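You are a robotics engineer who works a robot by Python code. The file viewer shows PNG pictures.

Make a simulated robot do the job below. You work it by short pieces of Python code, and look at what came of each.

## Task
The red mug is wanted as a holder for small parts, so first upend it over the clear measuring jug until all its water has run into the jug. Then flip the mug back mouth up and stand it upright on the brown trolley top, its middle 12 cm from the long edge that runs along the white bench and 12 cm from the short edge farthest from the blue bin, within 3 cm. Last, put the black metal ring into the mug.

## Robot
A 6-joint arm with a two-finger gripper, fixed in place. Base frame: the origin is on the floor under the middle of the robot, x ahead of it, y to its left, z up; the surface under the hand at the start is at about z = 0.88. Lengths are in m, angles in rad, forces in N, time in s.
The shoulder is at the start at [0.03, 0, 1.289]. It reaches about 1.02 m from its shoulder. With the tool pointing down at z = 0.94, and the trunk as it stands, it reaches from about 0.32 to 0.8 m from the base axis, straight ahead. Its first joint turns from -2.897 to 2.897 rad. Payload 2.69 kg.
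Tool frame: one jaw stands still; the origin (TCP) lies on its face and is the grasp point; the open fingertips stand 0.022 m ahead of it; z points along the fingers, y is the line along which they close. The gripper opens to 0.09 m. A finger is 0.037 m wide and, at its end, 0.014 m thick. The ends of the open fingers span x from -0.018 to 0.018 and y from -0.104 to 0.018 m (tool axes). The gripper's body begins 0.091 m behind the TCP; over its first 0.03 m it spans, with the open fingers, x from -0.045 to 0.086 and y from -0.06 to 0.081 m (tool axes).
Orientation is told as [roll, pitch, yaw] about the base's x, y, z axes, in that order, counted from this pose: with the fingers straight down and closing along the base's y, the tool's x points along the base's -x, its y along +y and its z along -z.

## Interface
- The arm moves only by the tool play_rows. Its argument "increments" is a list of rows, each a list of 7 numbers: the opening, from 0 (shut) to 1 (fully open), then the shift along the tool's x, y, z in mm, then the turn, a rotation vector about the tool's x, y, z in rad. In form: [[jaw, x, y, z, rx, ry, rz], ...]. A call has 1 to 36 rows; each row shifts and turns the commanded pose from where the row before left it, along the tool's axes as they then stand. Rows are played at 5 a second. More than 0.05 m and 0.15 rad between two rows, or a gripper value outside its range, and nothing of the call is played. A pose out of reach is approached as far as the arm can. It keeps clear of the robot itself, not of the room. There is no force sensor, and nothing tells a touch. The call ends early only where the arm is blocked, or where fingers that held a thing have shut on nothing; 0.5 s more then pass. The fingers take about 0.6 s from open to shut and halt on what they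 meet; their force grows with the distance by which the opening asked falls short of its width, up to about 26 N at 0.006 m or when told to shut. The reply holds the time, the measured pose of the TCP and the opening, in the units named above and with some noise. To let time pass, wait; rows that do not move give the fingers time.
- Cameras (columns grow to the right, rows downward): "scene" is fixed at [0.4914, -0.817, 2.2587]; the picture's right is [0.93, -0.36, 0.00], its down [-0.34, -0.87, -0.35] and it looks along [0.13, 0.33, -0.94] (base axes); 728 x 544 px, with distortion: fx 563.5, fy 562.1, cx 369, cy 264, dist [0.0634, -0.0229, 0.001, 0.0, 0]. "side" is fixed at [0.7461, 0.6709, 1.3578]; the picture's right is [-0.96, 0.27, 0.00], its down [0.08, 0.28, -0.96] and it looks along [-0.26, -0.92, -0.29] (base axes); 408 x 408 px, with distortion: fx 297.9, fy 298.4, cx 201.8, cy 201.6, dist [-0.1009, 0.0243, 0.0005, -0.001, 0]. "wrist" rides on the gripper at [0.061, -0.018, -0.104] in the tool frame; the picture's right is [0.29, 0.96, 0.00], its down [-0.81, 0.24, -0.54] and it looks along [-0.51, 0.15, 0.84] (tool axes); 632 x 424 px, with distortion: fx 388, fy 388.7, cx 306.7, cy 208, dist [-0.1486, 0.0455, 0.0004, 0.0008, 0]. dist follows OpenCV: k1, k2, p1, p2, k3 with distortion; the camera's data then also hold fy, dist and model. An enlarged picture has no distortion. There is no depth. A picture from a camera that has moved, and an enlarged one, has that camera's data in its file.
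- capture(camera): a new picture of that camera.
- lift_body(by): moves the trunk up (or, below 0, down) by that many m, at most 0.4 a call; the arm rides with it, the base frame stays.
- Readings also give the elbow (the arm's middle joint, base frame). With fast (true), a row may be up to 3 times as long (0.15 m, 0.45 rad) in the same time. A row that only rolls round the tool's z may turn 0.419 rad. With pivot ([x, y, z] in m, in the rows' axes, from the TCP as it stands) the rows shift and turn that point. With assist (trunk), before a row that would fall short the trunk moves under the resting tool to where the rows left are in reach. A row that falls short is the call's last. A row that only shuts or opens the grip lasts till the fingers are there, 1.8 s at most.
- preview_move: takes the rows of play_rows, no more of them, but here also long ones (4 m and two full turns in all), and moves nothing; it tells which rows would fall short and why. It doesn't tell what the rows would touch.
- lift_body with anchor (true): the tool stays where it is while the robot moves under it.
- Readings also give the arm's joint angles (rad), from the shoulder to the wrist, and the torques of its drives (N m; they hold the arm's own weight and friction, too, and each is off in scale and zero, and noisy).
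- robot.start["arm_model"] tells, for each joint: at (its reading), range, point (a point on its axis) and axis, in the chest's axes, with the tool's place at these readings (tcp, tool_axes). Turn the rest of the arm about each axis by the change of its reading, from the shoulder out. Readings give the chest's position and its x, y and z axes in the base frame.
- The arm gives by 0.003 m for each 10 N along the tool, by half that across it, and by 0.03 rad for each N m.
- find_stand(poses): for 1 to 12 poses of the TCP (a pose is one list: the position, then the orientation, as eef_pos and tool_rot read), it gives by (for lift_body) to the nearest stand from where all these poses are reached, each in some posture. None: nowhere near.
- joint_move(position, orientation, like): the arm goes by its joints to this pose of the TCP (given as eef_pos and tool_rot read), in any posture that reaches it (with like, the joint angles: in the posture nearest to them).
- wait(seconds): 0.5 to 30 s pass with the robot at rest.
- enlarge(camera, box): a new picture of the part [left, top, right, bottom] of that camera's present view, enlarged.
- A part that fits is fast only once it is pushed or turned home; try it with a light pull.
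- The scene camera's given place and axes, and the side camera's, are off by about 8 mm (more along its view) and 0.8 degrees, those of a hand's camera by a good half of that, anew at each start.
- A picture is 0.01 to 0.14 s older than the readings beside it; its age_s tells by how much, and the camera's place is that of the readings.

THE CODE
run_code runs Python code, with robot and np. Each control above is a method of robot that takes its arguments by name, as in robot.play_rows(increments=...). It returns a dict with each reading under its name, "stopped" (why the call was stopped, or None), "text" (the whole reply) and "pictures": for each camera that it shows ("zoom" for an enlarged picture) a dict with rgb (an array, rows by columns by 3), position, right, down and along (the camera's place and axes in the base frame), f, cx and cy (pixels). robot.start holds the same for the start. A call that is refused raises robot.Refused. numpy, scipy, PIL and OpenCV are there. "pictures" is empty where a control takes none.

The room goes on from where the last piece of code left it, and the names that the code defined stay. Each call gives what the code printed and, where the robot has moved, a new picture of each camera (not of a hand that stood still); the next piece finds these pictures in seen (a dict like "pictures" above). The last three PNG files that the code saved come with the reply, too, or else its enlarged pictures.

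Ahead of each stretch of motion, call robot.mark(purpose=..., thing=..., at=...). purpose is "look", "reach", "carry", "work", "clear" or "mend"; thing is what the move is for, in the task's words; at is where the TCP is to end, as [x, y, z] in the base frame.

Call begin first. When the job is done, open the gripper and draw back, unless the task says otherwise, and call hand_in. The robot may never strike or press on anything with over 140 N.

Request:
begin()

```text
The code runs in /workdir/runs/start0.
t: 0.0
eef_pos: [0.57, -0.055, 1.2981]
tool_rot: [-0.001, 0.0, 0.001]
gripper_width: 0.0898
joint angles: [0.103, 0.363, 0.0, 1.627, 0.0, 1.15, -0.103]
joint torques: [-0.24, -16.58, -1.58, -9.3, -0.44, 0.03, -0.21]
elbow: [0.2094, -0.0193, 1.6562]
trunk travel left (down, up): [-0.358, 0.182]
chest position: [0.0045, -0.0001, 1.2877]
chest axes: [[1.0, 0.0004, -0.0029], [-0.0004, 1.0, 0.0003], [0.0029, -0.0003, 1.0]]
at 0 s; pictures: scene, wrist, side
```

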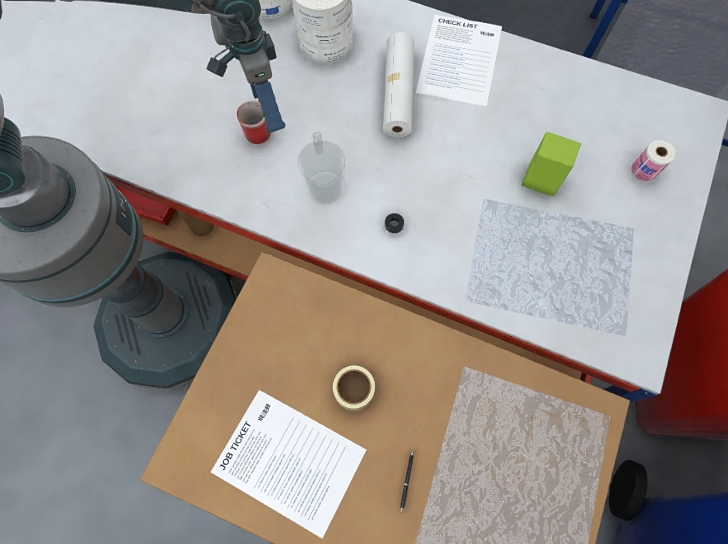

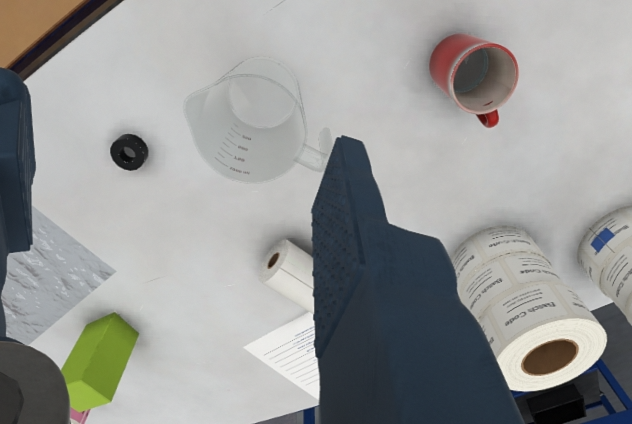

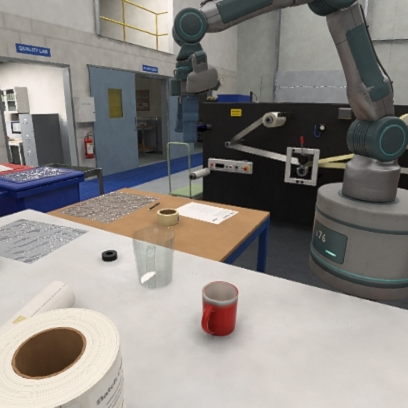

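```python
import json, cv2
from PIL import Image
s=robot.start
for k,v in s.items():
    if k not in('pictures',): print(k, v)
for c,p in s['pictures'].items():
    print(c,{k:(v if k!='rgb' else v.shape) for k,v in p.items()})
z1=robot.enlarge(camera='scene',box=[210,80,420,250])
z2=robot.enlarge(camera='side',box=[90,210,260,350])
z3=robot.enlarge(camera='wrist',box=[410,20,540,140])
print(z1['text']); print({k:(v if k!='rgb' else v.shape) for k,v in z1['pictures']['zoom'].items()})
```

```text
stopped None
text t: 0.0
eef_pos: [0.57, -0.055, 1.2981]
tool_rot: [-0.001, 0.0, 0.001]
gripper_width: 0.0898
joint angles: [0.103, 0.363, 0.0, 1.627, 0.0, 1.15, -0.103]
joint torques: [-0.24, -16.58, -1.58, -9.3, -0.44, 0.03, -0.21]
elbow: [0.2094, -0.0193, 1.6562]
trunk travel left (down, up): [-0.358, 0.182]
chest position: [0.0045, -0.0001, 1.2877]
chest axes: [[1.0, 0.0004, -0.0029], [-0.0004, 1.0, 0.0003], [0.0029, -0.0003, 1.0]]
t 0.0
eef_pos [0.57, -0.055, 1.2981]
tool_rot [-0.001, 0.0, 0.001]
gripper_width 0.0898
joint angles [0.103, 0.363, 0.0, 1.627, 0.0, 1.15, -0.103]
joint torques [-0.24, -16.58, -1.58, -9.3, -0.44, 0.03, -0.21]
elbow [0.2094, -0.0193, 1.6562]
trunk travel left (down, up) [-0.358, 0.182]
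chest position [0.0045, -0.0001, 1.2877]
chest axes [[1.0, 0.0004, -0.0029], [-0.0004, 1.0, 0.0003], [0.0029, -0.0003, 1.0]]
arm_model {'at': [0.10263, 0.36285, 0.0, 1.62595, 0.00017, 1.15104, -0.10315], 'range': [[-2.86234, 2.86234], [-1.46608, 2.05949], [0.0, 0.0], [0.03491, 2.56563], [-2.86234, 2.86234], [-2.00713, 2.00713], [-3.00197, 3.00197]], 'point': [[0.0268, 0.0003, -0.1724], [0.0263, 0.0004, 0.0008], [0.0689, -0.004, 0.1146], [0.2052, -0.0181, 0.3664], [0.3301, -0.0309, 0.3543], [0.5619, -0.0548, 0.2517], [0.5622, -0.0548, 0.1817]], 'axis': [[0.0029, -0.0003, -1.0], [0.1025, 0.9947, 0.0], [0.0, 0.0, 0.0], [0.1025, 0.9947, 0.0], [0.9103, -0.0938, -0.4032], [0.1025, 0.9947, 0.0001], [0.0048, -0.0004, -1.0]], 'slides': [False, False, False, False, False, False, False], 'tcp': [0.563, -0.0549, 0.0137], 'tool_axes': [[-1.0, -0.0004, -0.0048], [-0.0004, 1.0, -0.0004], [0.0048, -0.0004, -1.0]]}
scene {'position': array([ 0.4914, -0.817 ,  2.2587]), 'right': array([ 0.9316, -0.3634,  0.    ]), 'down': array([-0.3405, -0.873 , -0.3491]), 'along': array([ 0.1268,  0.3252, -0.9371]), 'f': 563.5, 'cx': 369.0, 'cy': 264.0, 'fy': 562.1, 'dist': array([ 0.0634, -0.0229,  0.001 ,  0.    ,  0.    ]), 'model': 'radial', 'age_s': 0.017, 'rgb': (544, 728, 3)}
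wrist {'position': array([ 0.5101, -0.0731,  1.4018]), 'right': array([-0.29  ,  0.9571,  0.001 ]), 'down': array([0.8084, 0.2444, 0.5355]), 'along': array([ 0.5122,  0.156 , -0.8446]), 'f': 388.0, 'cx': 306.7, 'cy': 208.0, 'fy': 388.7, 'dist': array([-0.1486,  0.0455,  0.0004,  0.0008,  0.    ]), 'model': 'radial', 'age_s': 0.035, 'rgb': (424, 632, 3)}
side {'position': array([0.7461, 0.6709, 1.3578]), 'right': array([-0.9636,  0.2675,  0.    ]), 'down': array([ 0.0778,  0.2802, -0.9568]), 'along': array([-0.2559, -0.9219, -0.2908]), 'f': 297.9, 'cx': 201.8, 'cy': 201.6, 'fy': 298.4, 'dist': array([-0.1009,  0.0243,  0.0005, -0.001 ,  0.    ]), 'model': 'radial', 'age_s': 0.031, 'rgb': (408, 408, 3)}
3.21 times; it has an f, cx and cy of its own
{'position': array([ 0.4914, -0.817 ,  2.2587]), 'right': array([ 0.9316, -0.3634,  0.    ]), 'down': array([-0.3405, -0.873 , -0.3491]), 'along': array([ 0.1268,  0.3252, -0.9371]), 'f': 1806.4, 'cx': 535.8, 'cy': 587.6, 'age_s': 0.017, 'rgb': (543, 728, 3)}
at 0 s; pictures: 002_zoom.png, 003_zoom.png, 004_zoom.png
```

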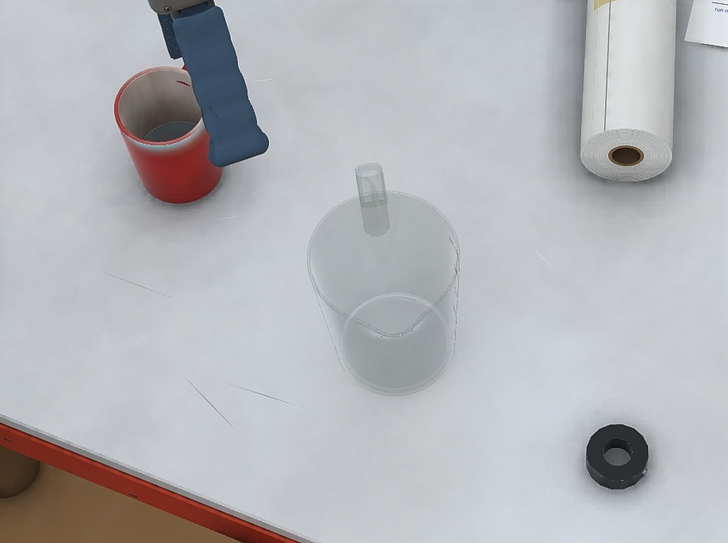

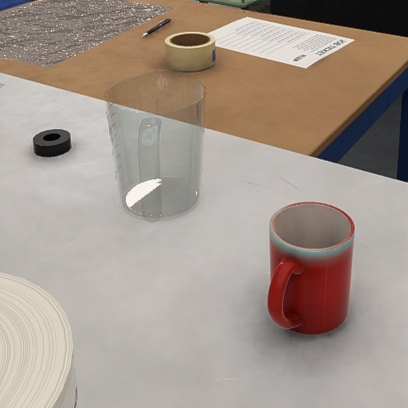

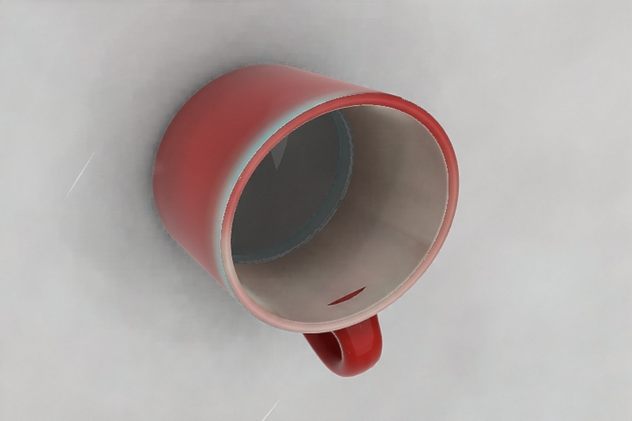

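```python
def ray(p,u,v):
    if 'dist' in p:
        K=np.array([[p['f'],0,p['cx']],[0,p.get('fy',p['f']),p['cy']],[0,0,1.]])
        x,y=cv2.undistortPoints(np.array([[[u,v]]],float),K,np.array(p['dist']))[0,0]
    else:
        x=(u-p['cx'])/p['f'];y=(v-p['cy'])/p.get('fy',p['f'])
    d=x*np.array(p['right'])+y*np.array(p['down'])+np.array(p['along'])
    return np.array(p['position']),d/np.linalg.norm(d)
def onz(p,u,v,z):
    o,d=ray(p,u,v);return o+d*(z-o[2])/d[2]
def proj(p,P):
    P=np.atleast_2d(P)-np.array(p['position'])
    R=np.array([p['right'],p['down'],p['along']]);c=P@R.T
    x=c[:,0]/c[:,2];y=c[:,1]/c[:,2]
    if 'dist' in p:
        k1,k2,p1,p2,k3=p['dist'];r=x*x+y*y;f=1+k1*r+k2*r*r+k3*r**3
        x,y=x*f+2*p1*x*y+p2*(r+2*x*x),y*f+p1*(r+2*y*y)+2*p2*x*y
    return np.c_[x*p['f']+p['cx'],y*p.get('fy',p['f'])+p['cy']]
def tri(rs):
    A=np.zeros((3,3));b=np.zeros(3)
    for o,d in rs:
        M=np.eye(3)-np.outer(d,d);A+=M;b+=M@o
    X=np.linalg.solve(A,b)
    return X,[np.linalg.norm(np.cross(X-o,d)) for o,d in rs]
Z={}
def zoom(name,cam,box):
    r=robot.enlarge(camera=cam,box=box);Z[name]=r['pictures']['zoom'];Image.fromarray(Z[name]['rgb']).save(name+'.png');return Z[name]
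Z['sc1']=z1['pictures']['zoom'];Z['si1']=z2['pictures']['zoom'];Z['wmug']=z3['pictures']['zoom']
S0=s['pictures']
zoom('simug','side',[186,274,254,342]);zoom('sijug','side',[118,220,190,292]);zoom('wjug','wrist',[160,50,360,190])
```

```text
at 0 s; pictures: simug.png, sijug.png, wjug.png
```

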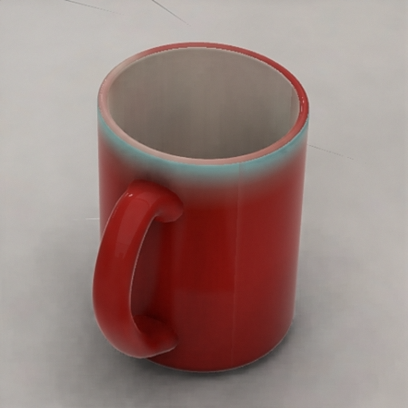

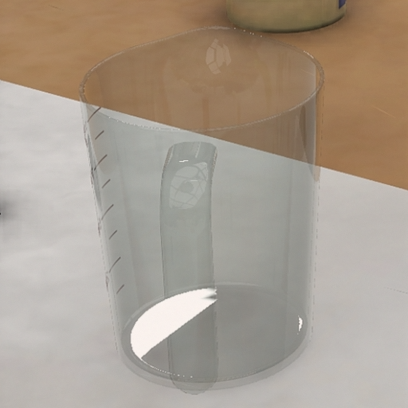

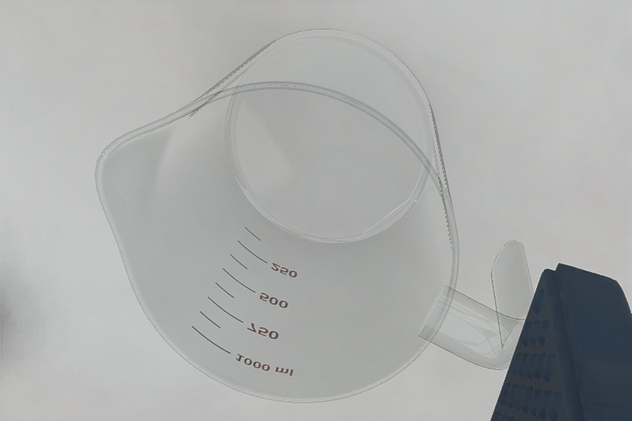

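```python
zoom('wring','wrist',[76,117,182,188]);zoom('siring','side',[76,222,144,290]);zoom('scmug','scene',[230,95,370,210])
```

```text
at 0 s; pictures: wring.png, siring.png, scmug.png
```

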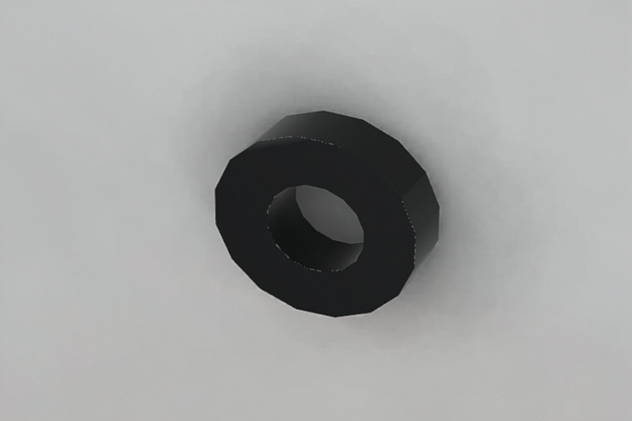

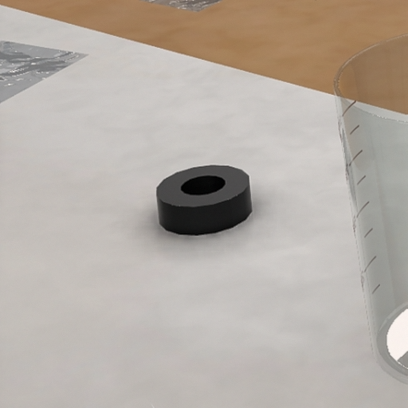

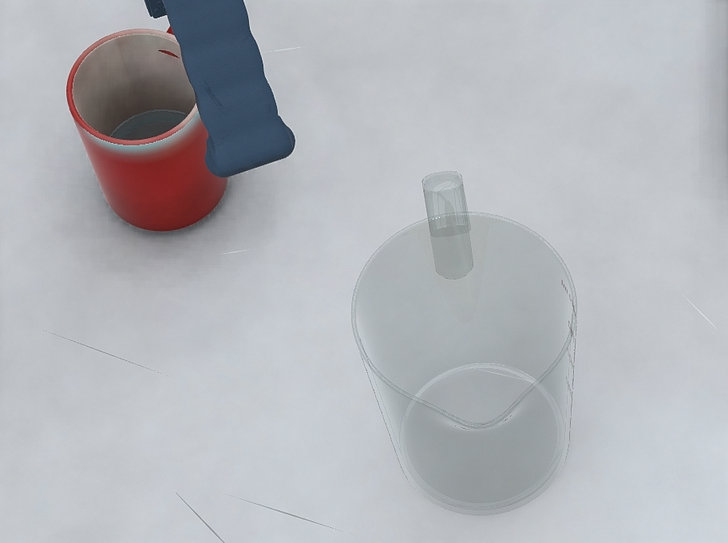

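```python
zoom('sctr','scene',[120,220,420,520]);zoom('sitr','side',[160,170,290,300]);zoom('sitr2','side',[20,140,160,280])
```

```text
at 0 s; pictures: sctr.png, sitr.png, sitr2.png
```

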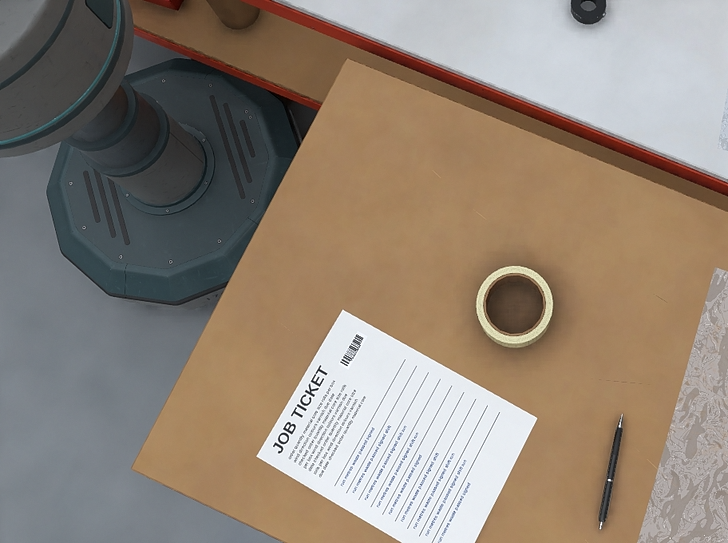

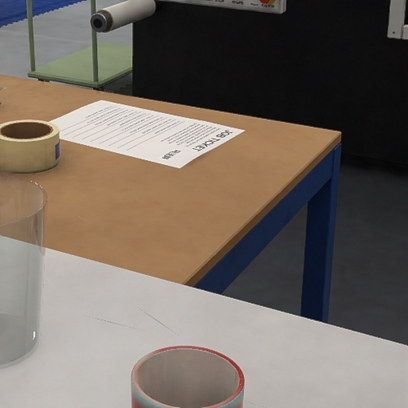

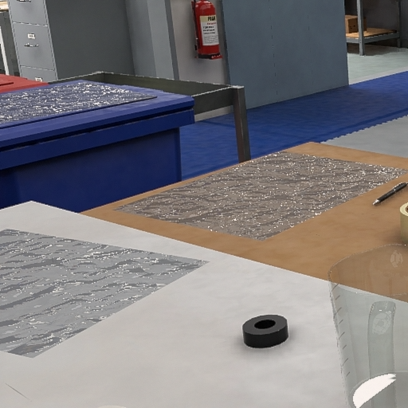

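```python
def T(*a):
    X,e=tri([ray(Z[n] if n in Z else S0[n],u,v) for n,u,v in a]);print(np.round(X,4),np.round(e,4));return X
print('ring');T(('wring',315,227),('siring',203,185),('sc1',617,452));T(('wring',315,227),('siring',203,185));T(('wring',315,227),('sc1',617,452));T(('siring',203,185),('sc1',617,452))
print('mug top');T(('wmug',340,212),('simug',203,103),('scmug',136,87));T(('wmug',340,212),('simug',203,103));T(('wmug',340,212),('scmug',136,87))
print('trolley corner');T(('sctr',133,467),('sitr',341,131))
print('ticket');T(('sctr',343,310),('sitr',180,168));T(('sctr',257,458),('sitr',245,130));T(('scene',322,538),('sitr',101,100))
zoom('w_a','wrist',[230,220,390,400]);zoom('w_b','wrist',[0,190,200,424]);zoom('sc_b','scene',[280,0,600,240])
```

```text
ring
[ 0.794  -0.2579  0.9086] [0.0046 0.0117 0.0146]
[ 0.801  -0.2555  0.9109] [0.0048 0.0048]
[ 0.7877 -0.257   0.9082] [0.009 0.009]
[ 0.7925 -0.2614  0.9085] [0.0129 0.0129]
mug top
[0.5435 0.1407 0.9809] [0.0038 0.013  0.0152]
[0.5515 0.1416 0.9813] [0.0056 0.0056]
[0.5361 0.1309 1.0001] [0.0087 0.0087]
trolley corner
[ 0.0117 -0.6343  0.8612] [0.0065 0.0065]
ticket
[ 0.3223 -0.5434  0.861 ] [0.0095 0.0095]
[ 0.163  -0.6812  0.8613] [0.008 0.008]
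[ 0.3571 -0.8997  0.8644] [0.0088 0.0088]
at 0 s; pictures: w_a.png, w_b.png, sc_b.png
```

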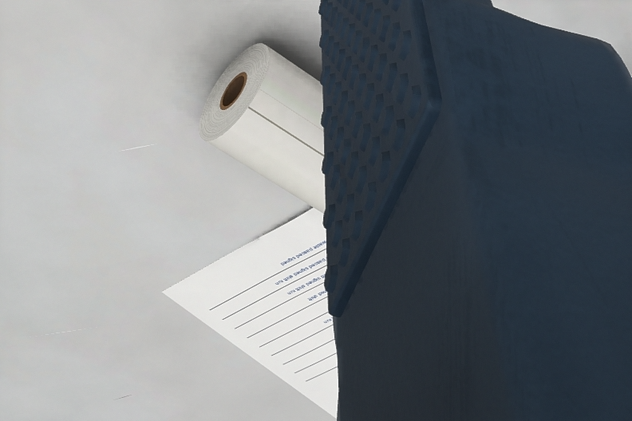

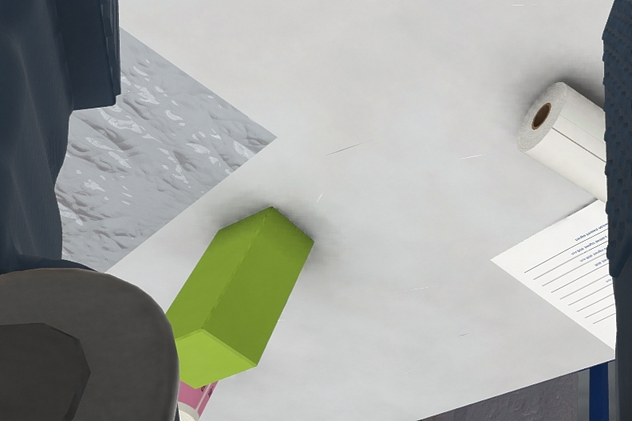

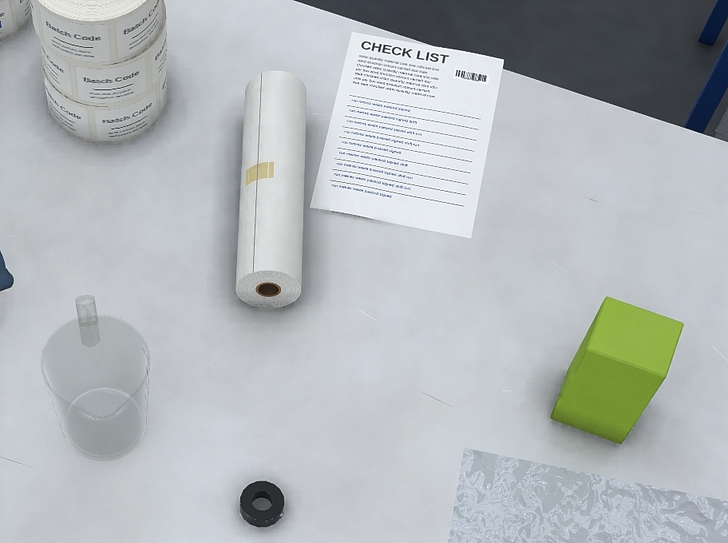

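```python
zoom('sc_g','scene',[190,0,330,140]);zoom('si_g','side',[150,50,250,150]);zoom('sc_c','scene',[440,180,728,440])
```

```text
at 0 s; pictures: sc_g.png, si_g.png, sc_c.png
```

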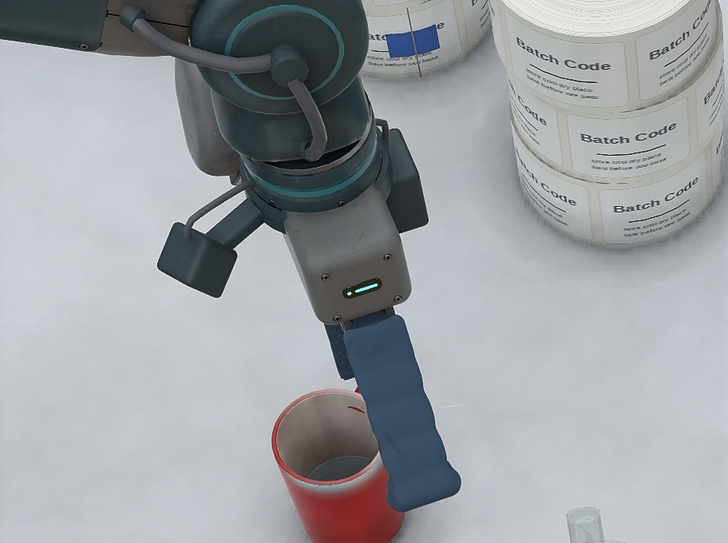

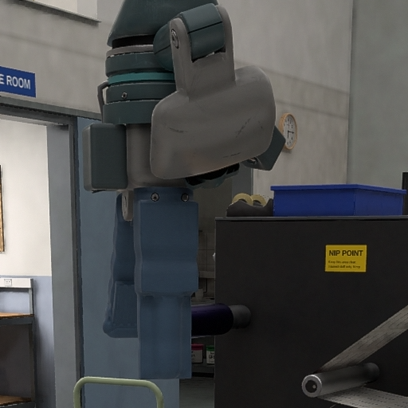

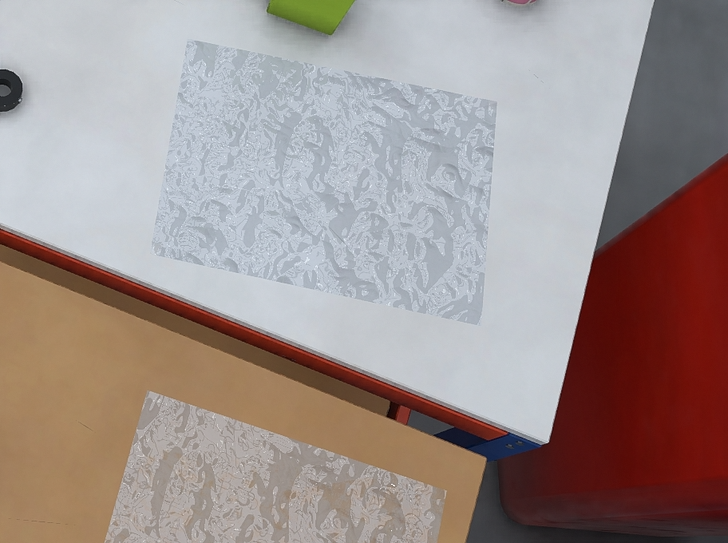

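```python
zoom('w_c','wrist',[430,190,632,424]);zoom('si_c','side',[0,260,148,408]);zoom('w_d','wrist',[0,0,160,110])
```

```text
at 0 s; pictures: w_c.png, si_c.png, w_d.png
```

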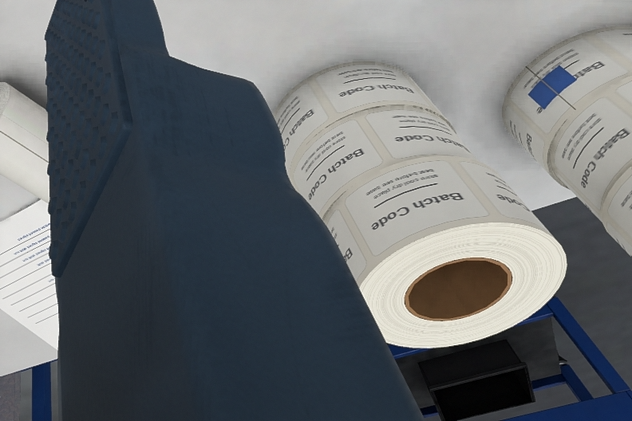

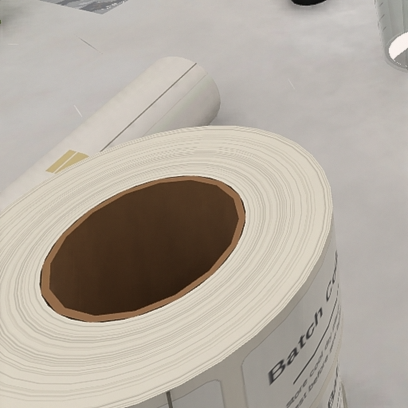

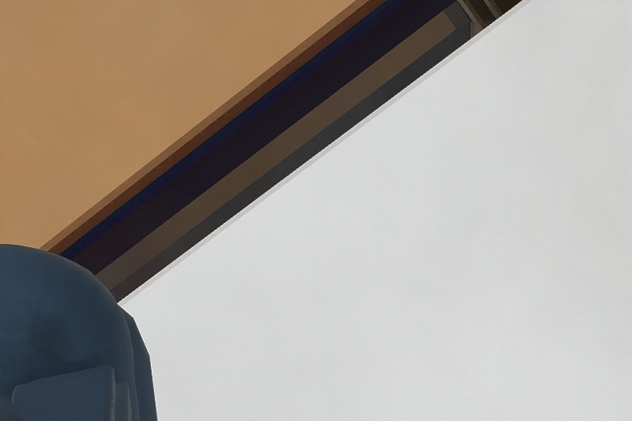

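```python
from scipy.spatial.transform import Rotation as Rot
from scipy.optimize import least_squares
for k in S0: Z[k]=S0[k]
def camof(n):
    return 'scene' if n.startswith('sc') else 'side' if n.startswith('si') else 'wrist'
def corr(p,c):
    R=np.array([p['right'],p['down'],p['along']]).T
    q=dict(p);q['position']=np.array(p['position'])+R@c[:3]
    R2=R@Rot.from_rotvec(c[3:]).as_matrix()
    q['right'],q['down'],q['along']=R2.T
    return q
PT={'ring':[('wring',315,227),('siring',203,185),('sc1',617,452)],
'foil1':[('w_b',277,137),('sc_c',189,40),('sitr2',34,358)],
'foil2':[('sc_c',151,255),('sitr2',209,262)],
'bcorner':[('sc_c',548,442),('sitr2',32,201)],
'check':[('w_a',163,292),('sc_b',472,237)],
'roll':[('w_a',233,91),('sc_b',268,289)],
'blue':[('w_c',552,87),('sc_g',413,43)],
'lab':[('w_c',458,289),('si_c',146,245)],
'tc':[('sctr',133,467),('sitr',341,131)],
't1':[('sctr',343,310),('sitr',180,168)],
't2':[('sctr',257,458),('sitr',245,130)],
't3':[('scene',322,538),('sitr',101,100)],
'tape':[('sctr',514,305),('sitr',25,130)],
'spout':[('wjug',99,160),('scmug',479,427)],
'g1':[('w_b',203,329),('sc_b',584,349)],
'g2':[('w_b',257,366),('sc_b',605,297)],
}
PLANE={'foil1':'zb','foil2':'zb','bcorner':'zb','check':'zb','tc':'zt','t1':'zt','t2':'zt','t3':'zt'}
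# circles (outer outlines)
CI={'mugtop':[('wmug',[(459,175),(452,140),(430,110),(400,95),(370,92),(330,100),(290,121),(255,153),(230,196),(221,240),(228,282),(255,315),(305,333),(350,326),(400,294),(440,245)]),
 ('simug',[(97,105),(108,75),(150,49),(195,42),(250,51),(290,73),(309,105),(297,135),(255,158),(205,164),(150,156),(112,133)]),
 ('scmug',[(66,95),(74,65),(100,40),(140,29),(170,34),(72,118),(95,138),(125,145),(165,138),(190,121)])],
'mugbot':[('wmug',[(153,180),(160,143),(185,103),(215,78),(255,65)]),('simug',[(170,367),(205,372),(245,366),(275,350)]),('scmug',[(130,223),(160,231),(190,226),(215,209)])],
'jugtop':[('wjug',[(280,82),(330,90),(380,114),(420,150),(448,200),(459,255),(400,372),(350,397),(300,403),(250,393),(200,366),(160,328)]),
 ('scmug',[(351,312),(362,268),(392,232),(470,211),(520,224),(560,258),(577,310),(360,352)]),
 ('sijug',[(80,92),(105,117),(180,132),(250,123),(300,105),(324,76),(300,49)])],
'jugbot':[('scmug',[(430,500),(480,515),(530,501),(555,475)]),('sijug',[(140,374),(235,386),(280,371),(303,350)]),('wjug',[(290,34),(325,29),(370,41),(410,73)])],
'ringtop':[('wring',[(216,195),(230,160),(260,141),(300,137),(341,146),(378,170),(404,203),(415,243),(399,295),(370,313),(335,317),(295,309),(258,290),(230,260),(216,226)]),('siring',[(157,192),(175,174),(210,165),(240,169),(250,180),(235,196),(195,206),(167,203)])]}
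CI0={'mugtop':[.545,.14,.98,.04],'mugbot':[.545,.14,.885,.04],'jugtop':[.64,-.1,1.03,.055],'jugbot':[.64,-.1,.885,.045],'ringtop':[.794,-.258,.905,.025]}
KN=[('si_g',139,379,[.57+.018,-.055+.014,1.2981-.022]),('si_g',191,378,[.57-.018,-.055+.014,1.2981-.022])]
def BA(verbose=True):
    cams=['scene','side','wrist'];pn=list(PT);cn=list(CI)
    x0=np.r_[np.zeros(18),.88,.85,np.concatenate([tri([ray(Z[n],u,v) for n,u,v in PT[k]])[0] for k in pn]),np.concatenate([CI0[k] for k in cn])]
    def un(x):
        C={c:x[6*i:6*i+6] for i,c in enumerate(cams)};pl={'zb':x[18],'zt':x[19]}
        P={k:x[20+3*i:23+3*i] for i,k in enumerate(pn)};o=20+3*len(pn)
        Q={k:x[o+4*i:o+4*i+4] for i,k in enumerate(cn)};return C,pl,P,Q
    def res(x,lab=None):
        C,pl,P,Q=un(x);r=[]
        cz={}
        def cam(n):
            if n not in cz: cz[n]=corr(Z[n],C[camof(n)])
            return cz[n]
        def add(l,v):
            v=np.atleast_1d(v);r.extend(v)
            if lab is not None: lab.append((l,np.round(np.abs(v).max(),1)))
        for c in cams:
            k=.55 if c=='wrist' else 1
            add(c,C[c]/(k*np.array([.005,.005,.008,.008,.008,.008])))
        for k in pn:
            for n,u,v in PT[k]: add(k+n,(proj(cam(n),P[k])[0]-[u,v])/(3 if k in('lab','spout') else 1.5))
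            if k in PLANE: add(k+'pl',(P[k][2]-pl[PLANE[k]])/.001)
        for n,u,v,X in KN: add('kn'+n,(proj(cam(n),np.array(X))[0]-[u,v])/2.5)
        for k in cn:
            for n,pts in CI[k]:
                p=cam(n);th=np.linspace(0,2*np.pi,721);q=Q[k]
                c=proj(p,np.c_[q[0]+q[3]*np.cos(th),q[1]+q[3]*np.sin(th),0*th+q[2]])
                e=[]
                for uv in pts:
                    i=np.argmin(((c[:-1]-uv)**2).sum(1));t=c[i+1]-c[i];t/=np.linalg.norm(t);d=uv-c[i];e.append((t[0]*d[1]-t[1]*d[0])/2.5)
                add(k+n,e)
        add('zb',(pl['zb']-.88)/.005)
        for a in('mug','jug'):
            add(a+'ax',(Q[a+'top'][:2]-Q[a+'bot'][:2])/.0005);add(a+'z',(Q[a+'bot'][2]-pl['zb']-.002)/.0015)
        add('ringc',(Q['ringtop'][:3]-P['ring'])/.0005)
        return np.array(r)
    o=least_squares(res,x0,loss='soft_l1',x_scale=.01)
    C,pl,P,Q=un(o.x);lab=[];res(o.x,lab)
    if verbose:
        np.set_printoptions(precision=4,suppress=True)
        print([(l,float(v)) for l,v in lab if v>1]);print(C);print(pl);print(P);print(Q)
        sd=np.sqrt(np.diag(np.linalg.inv(o.jac.T@o.jac)));print('sd',un(sd)[3],un(sd)[1])
    return C,pl,P,Q
C,pl,P,Q=BA()
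def cz(n): return corr(Z[n],C[camof(n)])
for n,u,v in [('sctr',348,58),('sctr',133,467),('sc_c',487,459),('w_d',40,249),('w_d',355,0),('sitr',184,283)]: print(n,onz(cz(n),u,v,pl['zt']))
for n,u,v in [('sc1',0,414),('sc1',318,540),('sc_c',548,442),('w_d',125,302),('w_d',530,0)]: print(n,onz(cz(n),u,v,pl['zb']))
```

```text
[('scene', 1.2), ('side', 2.0), ('wrist', 1.7), ('mugtopwmug', 1.2), ('jugtopscmug', 1.1)]
{'scene': array([ 0.006 , -0.0013,  0.0024,  0.0028,  0.0073,  0.0054]), 'side': array([ 0.0102,  0.0038, -0.0023, -0.007 , -0.0032, -0.002 ]), 'wrist': array([-0.0005, -0.0005,  0.0014,  0.0017, -0.0024,  0.0074])}
{'zb': np.float64(0.8797258835653756), 'zt': np.float64(0.8476720746391332)}
{'ring': array([ 0.8   , -0.2592,  0.8981]), 'foil1': array([ 1.0559, -0.2782,  0.8799]), 'foil2': array([ 0.8866, -0.5249,  0.8796]), 'bcorner': array([ 1.2159, -0.8978,  0.8798]), 'check': array([ 1.1965, -0.0091,  0.8798]), 'roll': array([ 0.9107, -0.0101,  0.9216]), 'blue': array([0.7215, 0.5102, 0.9202]), 'lab': array([0.8384, 0.3763, 1.0894]), 'tc': array([ 0.0172, -0.6255,  0.8477]), 't1': array([ 0.328 , -0.5363,  0.8477]), 't2': array([ 0.168 , -0.674 ,  0.8476]), 't3': array([ 0.3614, -0.8971,  0.8477]), 'tape': array([ 0.544 , -0.6228,  0.8987]), 'spout': array([ 0.6507, -0.1576,  1.0261]), 'g1': array([ 1.1652, -0.2788,  1.0404]), 'g2': array([ 1.218 , -0.2281,  1.0403])}
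{'mugtop': array([0.5498, 0.1469, 0.9745, 0.0397]), 'mugbot': array([0.5499, 0.1469, 0.882 , 0.0371]), 'jugtop': array([ 0.6663, -0.0877,  1.025 ,  0.0594]), 'jugbot': array([ 0.6664, -0.0878,  0.8811,  0.0493]), 'ringtop': array([ 0.8002, -0.2591,  0.8982,  0.026 ])}
sd {'mugtop': array([0.0021, 0.0022, 0.002 , 0.0003]), 'mugbot': array([0.0021, 0.0023, 0.0027, 0.0009]), 'jugtop': array([0.0019, 0.0012, 0.0018, 0.0004]), 'jugbot': array([0.002 , 0.0012, 0.0026, 0.0008]), 'ringtop': array([0.0026, 0.    , 0.0024, 0.0002])} {'zb': np.float64(0.0025842891029730745), 'zt': np.float64(0.004273343061131788)}
sctr [ 0.4475 -0.1898  0.8477]
sctr [ 0.0179 -0.6259  0.8477]
sc_c [ 1.1554 -0.8901  0.8477]
w_d [ 0.735  -0.4758  0.8477]
w_d [ 0.6022 -0.3451  0.8477]
sitr [ 0.4332 -0.202   0.8477]
sc1 [ 0.3336 -0.0272  0.8797]
sc1 [ 0.5448 -0.2343  0.8797]
sc_c [ 1.2159 -0.8978  0.8797]
w_d [ 0.7345 -0.4225  0.8797]
w_d [ 0.579  -0.2686  0.8797]
at 0 s; pictures: none, as the robot has not moved
```

```python
def zoomg(name,cam,box,g=.55,sc=1):
    p=zoom(name,cam,box);im=Image.fromarray((255*(p['rgb']/255.)**g).astype('uint8'))
    if sc!=1: im=im.resize((im.width*sc,im.height*sc),Image.LANCZOS)
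    im.save(name+'.png')
zoomg('w_j','wrist',[0,50,200,424],sc=2);zoomg('si_j','side',[160,80,228,148],sc=2);zoomg('sc_j','scene',[205,50,326,140])
for z in (.93,.95,.96): print(onz(cz('wmug'),352,376,z))
print(tri([ray(cz('wmug'),357,350),ray(cz('simug'),125,200)]), tri([ray(cz('wmug'),347,297),ray(cz('scmug'),172,54)]))
```

```text
[0.6077 0.2081 0.93  ]
[0.6035 0.1961 0.95  ]
[0.6015 0.1901 0.96  ]
(array([0.5911, 0.1835, 0.965 ]), [np.float64(7.398639658667225e-05), np.float64(7.398639658695215e-05)]) (array([0.5763, 0.1752, 0.955 ]), [np.float64(0.00034193996514986534), np.float64(0.00034193996514995554)])
at 0 s; pictures: w_j.png, si_j.png, sc_j.png
```

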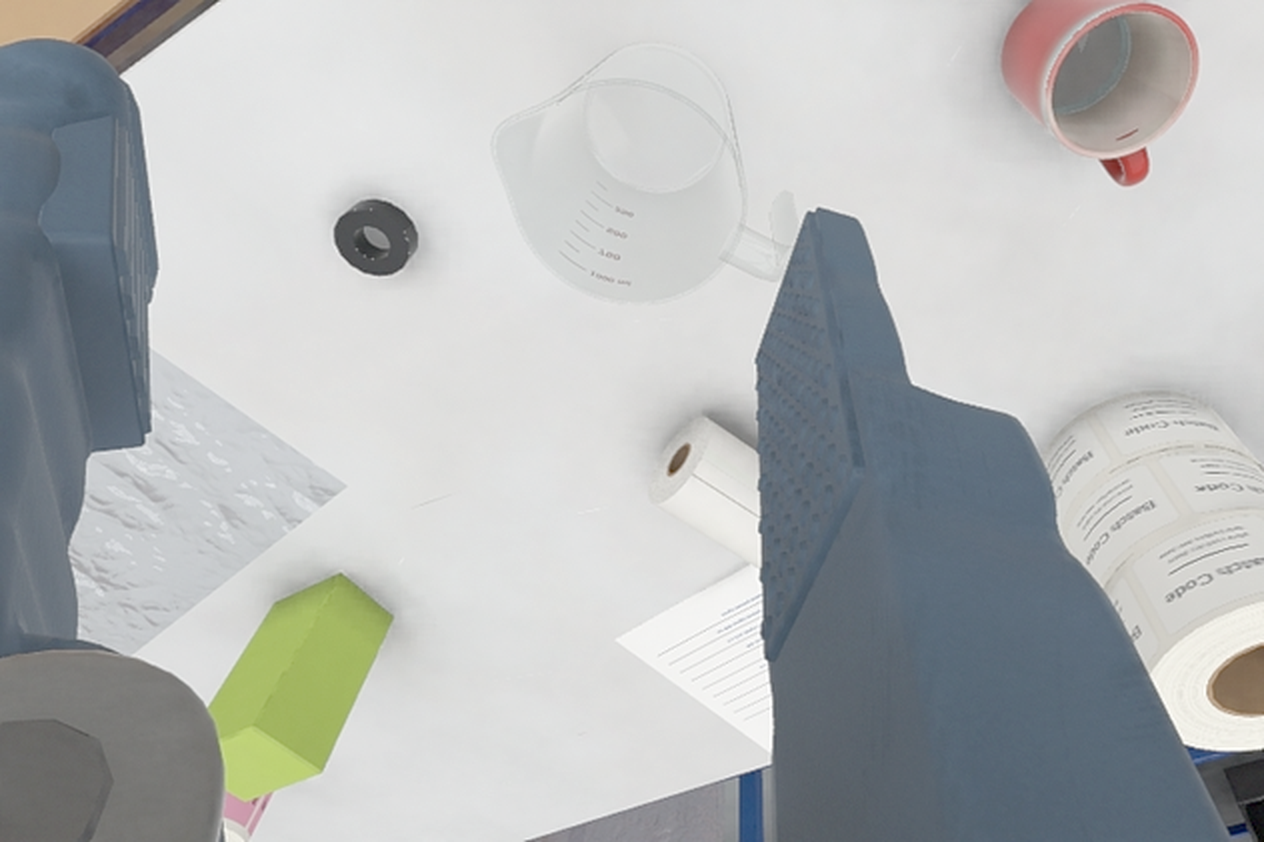

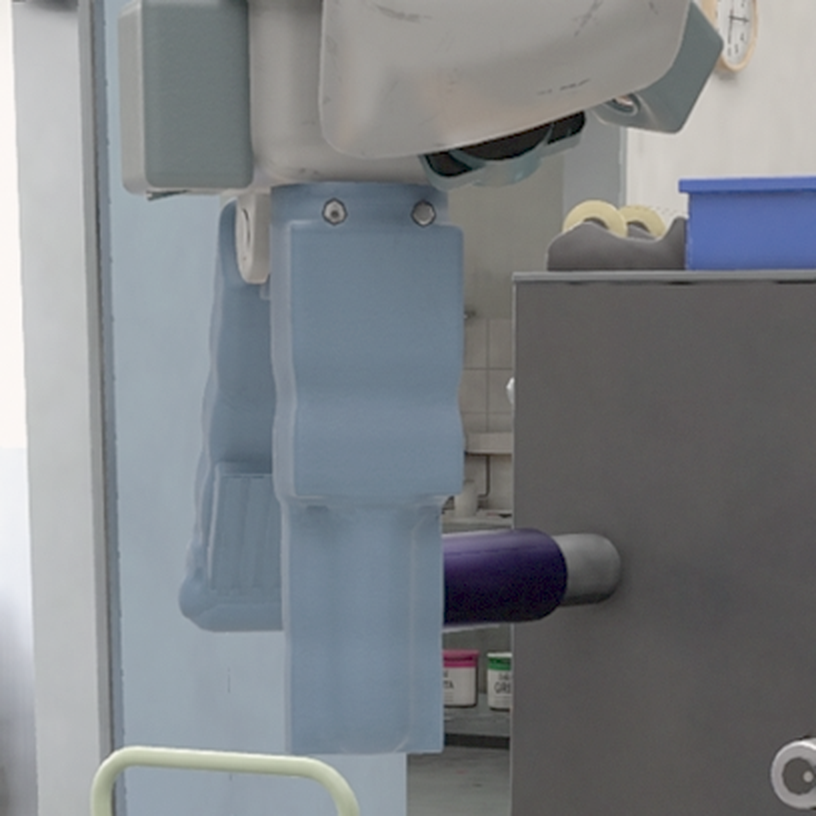

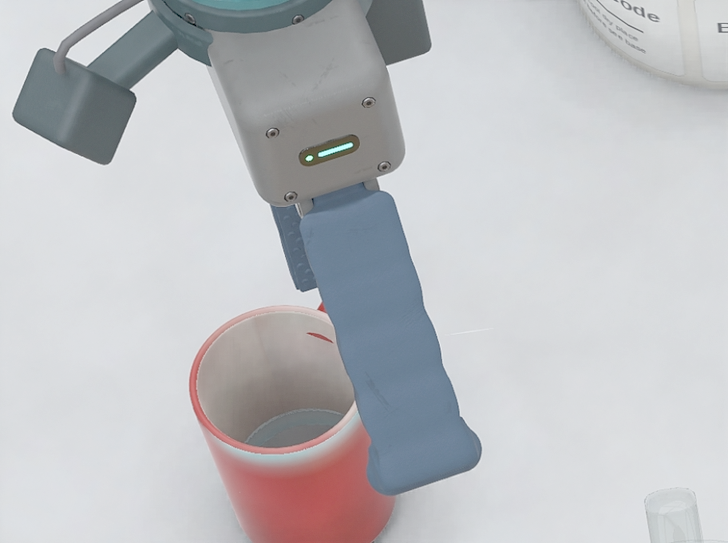

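```python
R0=np.diag([-1.,1,-1])
def Rof(rpy): return Rot.from_euler('xyz',rpy).as_matrix()@R0
def rpyof(R): return Rot.from_matrix(R@R0.T).as_euler('xyz')
Rs=Rof(s['tool_rot']);ps=np.array(s['eef_pos'])
def tool_onx(p,u,v,x,R=Rs,t=ps):
    o,d=ray(p,u,v);o=R.T@(o-t);d=R.T@d;return o+d*(x-o[0])/d[0]
w=cz('w_j')
for nm,u,v,x in [('fixed tip near',812,210,.018),('fixed tip far',756,358,-.018),('fixed back near',862,470,.018),('fixed back far',770,660,-.018),('fix outer',857,219,.018),('step',908,383,.018),('step2',1018,418,.018),
  ('mov tip near',112,117,.018),('mov back near',112,250,.018),('mov back far',147,445,-.018),('mov tip far',157,270,-.018),('mov padbase tip',55,127,.018),('mov padbase back',45,228,.018),('hinge',20,790,.02),('knob',50,40,.018)]:
    print(nm,tool_onx(w,u/2,v/2,x))
w=cz('si_j')
for nm,u,v,x in [('pad top',222,473,-.018),('pad bot',218,592,-.018),('knob',215,630,-.018),('hinge',245,238,-.02)]:
    o,d=ray(w,u/2,v/2);o=Rs.T@(o-ps);d=Rs.T@d
    print(nm,[o+d*(y-o[1])/d[1] for y in(-.04,-.07,-.1)])
w=cz('sc_j')
for nm,u,v,x in [('root',303,222,.018),('root',392,195,-.018),('tip',372,480,.02),('tip',480,455,-.02)]: print(nm,tool_onx(w,u,v,x))
zoomg('w_k','wrist',[0,60,100,170],sc=2);zoomg('w_l','wrist',[0,160,100,280],sc=2)
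```

```text
fixed tip near [0.018  0.0049 0.0136]
fixed tip far [-0.018   0.0067  0.0252]
fixed back near [ 0.018   0.0047 -0.0485]
fixed back far [-0.018   0.0074 -0.0423]
fix outer [0.018  0.0126 0.0152]
step [ 0.018   0.0125 -0.0315]
step2 [ 0.018   0.0253 -0.0331]
mov tip near [ 0.018  -0.0771 -0.0174]
mov back near [ 0.018  -0.0617 -0.0419]
mov back far [-0.018  -0.0709 -0.0282]
mov tip far [-0.018  -0.0911  0.0079]
mov padbase tip [ 0.018  -0.079  -0.0229]
mov padbase back [ 0.018  -0.0674 -0.0411]
hinge [ 0.02   -0.0381 -0.0845]
knob [ 0.018  -0.0943 -0.0011]
pad top [array([-0.0186, -0.04  , -0.0331]), array([-0.0128, -0.07  , -0.0322]), array([-0.007 , -0.1   , -0.0312])]
pad bot [array([-0.0201, -0.04  , -0.0079]), array([-0.0143, -0.07  , -0.006 ]), array([-0.0086, -0.1   , -0.0041])]
knob [array([-0.0209, -0.04  ,  0.0002]), array([-0.0152, -0.07  ,  0.0024]), array([-0.0095, -0.1   ,  0.0047])]
hinge [array([-0.0125, -0.04  , -0.0815]), array([-0.0065, -0.07  , -0.0825]), array([-0.0004, -0.1   , -0.0834])]
root [ 0.018  -0.1186 -0.1655]
root [-0.018  -0.0405 -0.069 ]
tip [ 0.02   -0.1279 -0.0534]
tip [-0.02   -0.0889  0.0078]
at 0 s; pictures: w_k.png, w_l.png
```

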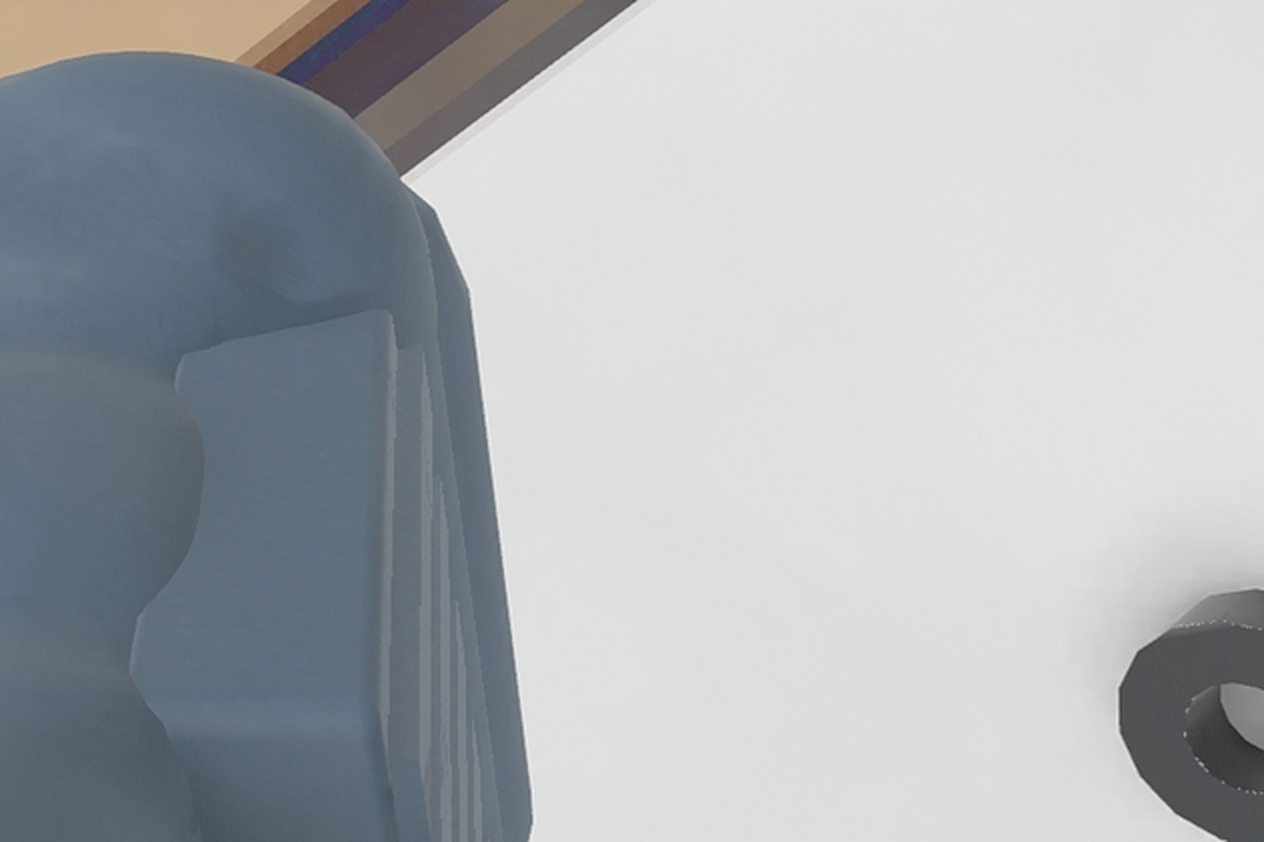

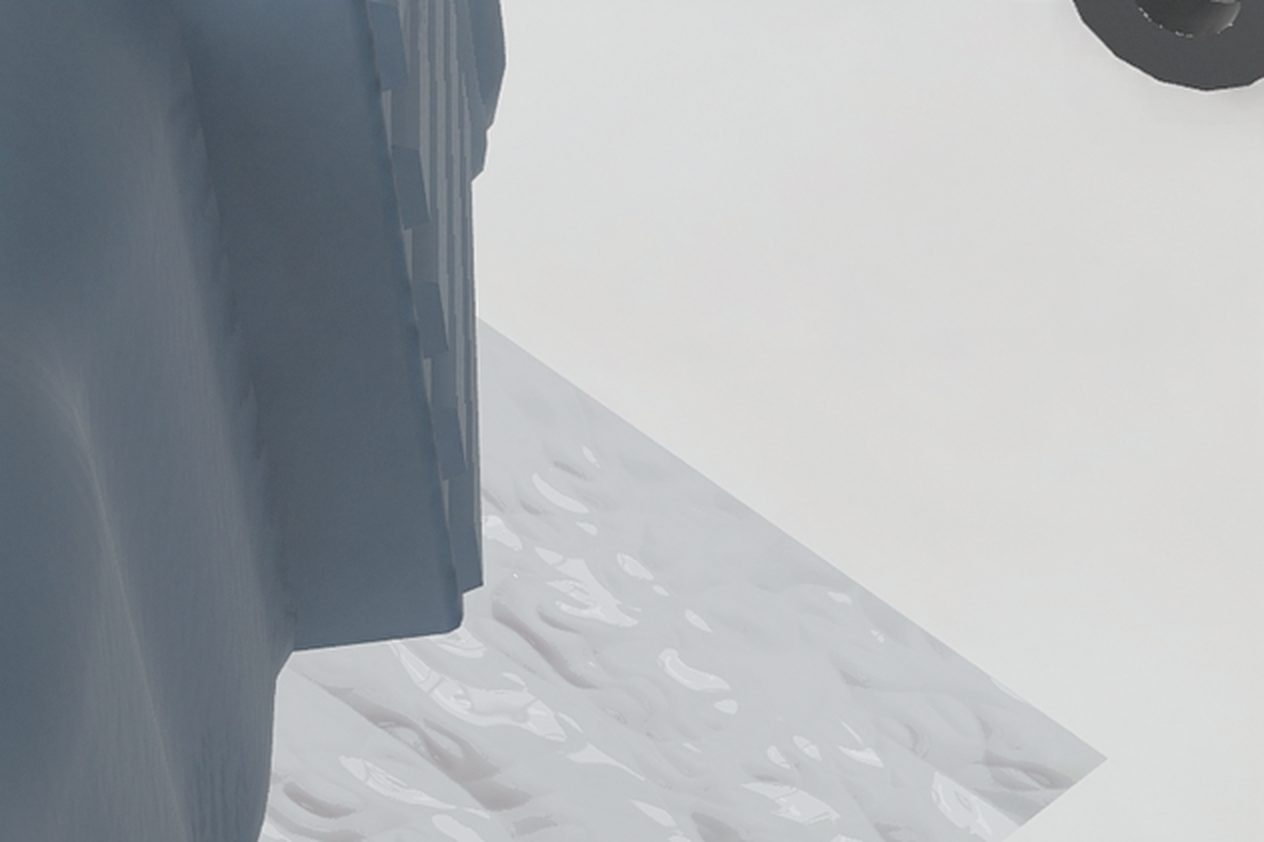

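```python
AM=s['arm_model'];qa=np.array(AM['at']);QR=np.array(AM['range']);JI=[0,1,3,4,5,6]
last=s
def FK(q,st=None,pts=False):
    st=st or last
    R=np.eye(3);t=np.zeros(3);Pn=[]
    for i in range(7):
        a=np.array(AM['axis'][i]);p=np.array(AM['point'][i]);Pn.append(R@p+t)
        if i==2: continue
        Ri=Rot.from_rotvec(a/np.linalg.norm(a)*(q[i]-qa[i])).as_matrix()
        t=t+R@(p-Ri@p);R=R@Ri
    Cc=np.array(st['chest axes']).T;cp=np.array(st['chest position'])
    if pts: return [Cc@p+cp for p in Pn]
    return Cc@(R@np.array(AM['tcp'])+t)+cp, Cc@R@np.array(AM['tool_axes']).T
def IK(p,R,q0,st=None):
    def f(x):
        q=np.zeros(7);q[JI]=x;a,B=FK(q,st);return np.r_[a-p,.3*Rot.from_matrix(B@R.T).as_rotvec()]
    o=least_squares(f,np.array(q0)[JI],method='lm');q=np.zeros(7);q[JI]=o.x;return q,np.linalg.norm(o.fun)
print(FK(qa))
def Rside(az,al,roll=0):
    az,al,roll=np.radians([az,al,roll])
    z=np.array([np.cos(az)*np.cos(al),np.sin(az)*np.cos(al),-np.sin(al)]);y=np.array([np.sin(az),-np.cos(az),0]);x=np.cross(y,z)
    return np.c_[x,y,z]@Rot.from_rotvec([0,0,roll]).as_matrix()
mug=np.array([.5498,.1469,.932]);jug=np.array([.6663,-.0877,1.025]);tgt=np.array([.4486,-.3598,.90])
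for az in(20,30,40):
    R=Rside(az,6)
    for nm,p in [('pre',mug+R@[0,.055,-.08]),('grasp',mug+R@[0,.04,0])]:
        q,e=IK(p,R,[0,1,0,2.1,2.3,1.4,0]);print(az,nm,q,round(e,4),FK(q,pts=True)[5])
for az in(0,15,30):
    R=Rside(az,6);q,e=IK(jug+[0,0,.05],R,[0,1,0,2.1,2.3,1.4,0]);print(az,'jug',q,round(e,4))
for az in(-30,-20,-10,0):
    R=Rside(az,6);q,e=IK(tgt+R@[0,.04,0],R,[.8,1,0,2.1,2.3,1.4,0]);print(az,'tgt',q,round(e,4),FK(q,pts=True)[5])
# water level
for z in(.90,.91,.92,.93):
    print(z,[round(float(np.linalg.norm(onz(cz('wmug'),u,v,z)[:2]-mug[:2])),4) for u,v in[(353,160),(335,210),(290,250),(245,264)]],round(float(np.linalg.norm(onz(cz('scmug'),160,110,z)[:2]-mug[:2])),4))
print('inner',[round(float(np.linalg.norm(onz(cz('wmug'),u,v,.9745)[:2]-mug[:2])),4) for u,v in[(448,180),(232,240),(370,105),(305,322)]])
zoomg('si_w','side',[130,0,280,150],sc=2)
```

```text
(array([ 0.5676, -0.0548,  1.2998]), array([[-1.    , -0.0008,  0.0019],
       [-0.0008,  1.    , -0.0001],
       [-0.0019, -0.0001, -1.    ]]))
20 pre [ 0.0554  1.4378  0.      2.2662  2.7011  1.9814 -0.2307] 0.0 [ 0.2714 -0.013   0.9652]
20 grasp [-0.0898  1.393   0.      2.1078  2.8763  1.8132 -0.0929] 0.0 [0.3411 0.0284 0.9568]
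30 pre [ 0.214   1.3972  0.      2.1945  2.3852  1.799  -0.305 ] 0.0 [ 0.3034 -0.0589  0.9652]
30 grasp [ 0.0195  1.3801  0.      2.058   2.5955  1.7202 -0.1532] 0.0 [ 0.3648 -0.0061  0.9568]
40 pre [ 0.3069  1.3625  0.      2.0919  2.1423  1.6355 -0.2633] 0.0 [ 0.3429 -0.0985  0.9652]
40 grasp [ 0.0996  1.3684  0.      1.9848  2.349   1.6146 -0.151 ] 0.0 [ 0.3942 -0.0359  0.9568]
0 jug [0.2176 1.0019 0.     2.1239 2.924  1.4506 0.0034] 0.0
15 jug [0.352  1.0117 0.     2.0518 2.522  1.4023 0.0456] 0.0
30 jug [0.4473 1.0376 0.     1.918  2.1467 1.3627 0.1566] 0.0
-30 tgt [ 0.9621  1.4582  0.      1.9767  2.7     1.7318 -0.1246] 0.0 [ 0.2236 -0.2761  0.9248]
-20 tgt [ 1.0504  1.4478  0.      1.9113  2.4437  1.6328 -0.1399] 0.0 [ 0.2125 -0.3164  0.9248]
-10 tgt [ 1.1107  1.4421  0.      1.8239  2.2126  1.5403 -0.1001] 0.0 [ 0.2085 -0.3581  0.9248]
0 tgt [ 1.1461  1.4452  0.      1.7168  1.9978  1.4746 -0.0187] 0.0 [ 0.2119 -0.3998  0.9248]
0.9 [0.0352, 0.0357, 0.0353, 0.0358] 0.0365
0.91 [0.0309, 0.0305, 0.0309, 0.0332] 0.0294
0.92 [0.0269, 0.0253, 0.0267, 0.0311] 0.0224
0.93 [0.0233, 0.0202, 0.0229, 0.0297] 0.0159
inner [0.0359, 0.0359, 0.0359, 0.0363]
at 0 s; pictures: si_w.png
```

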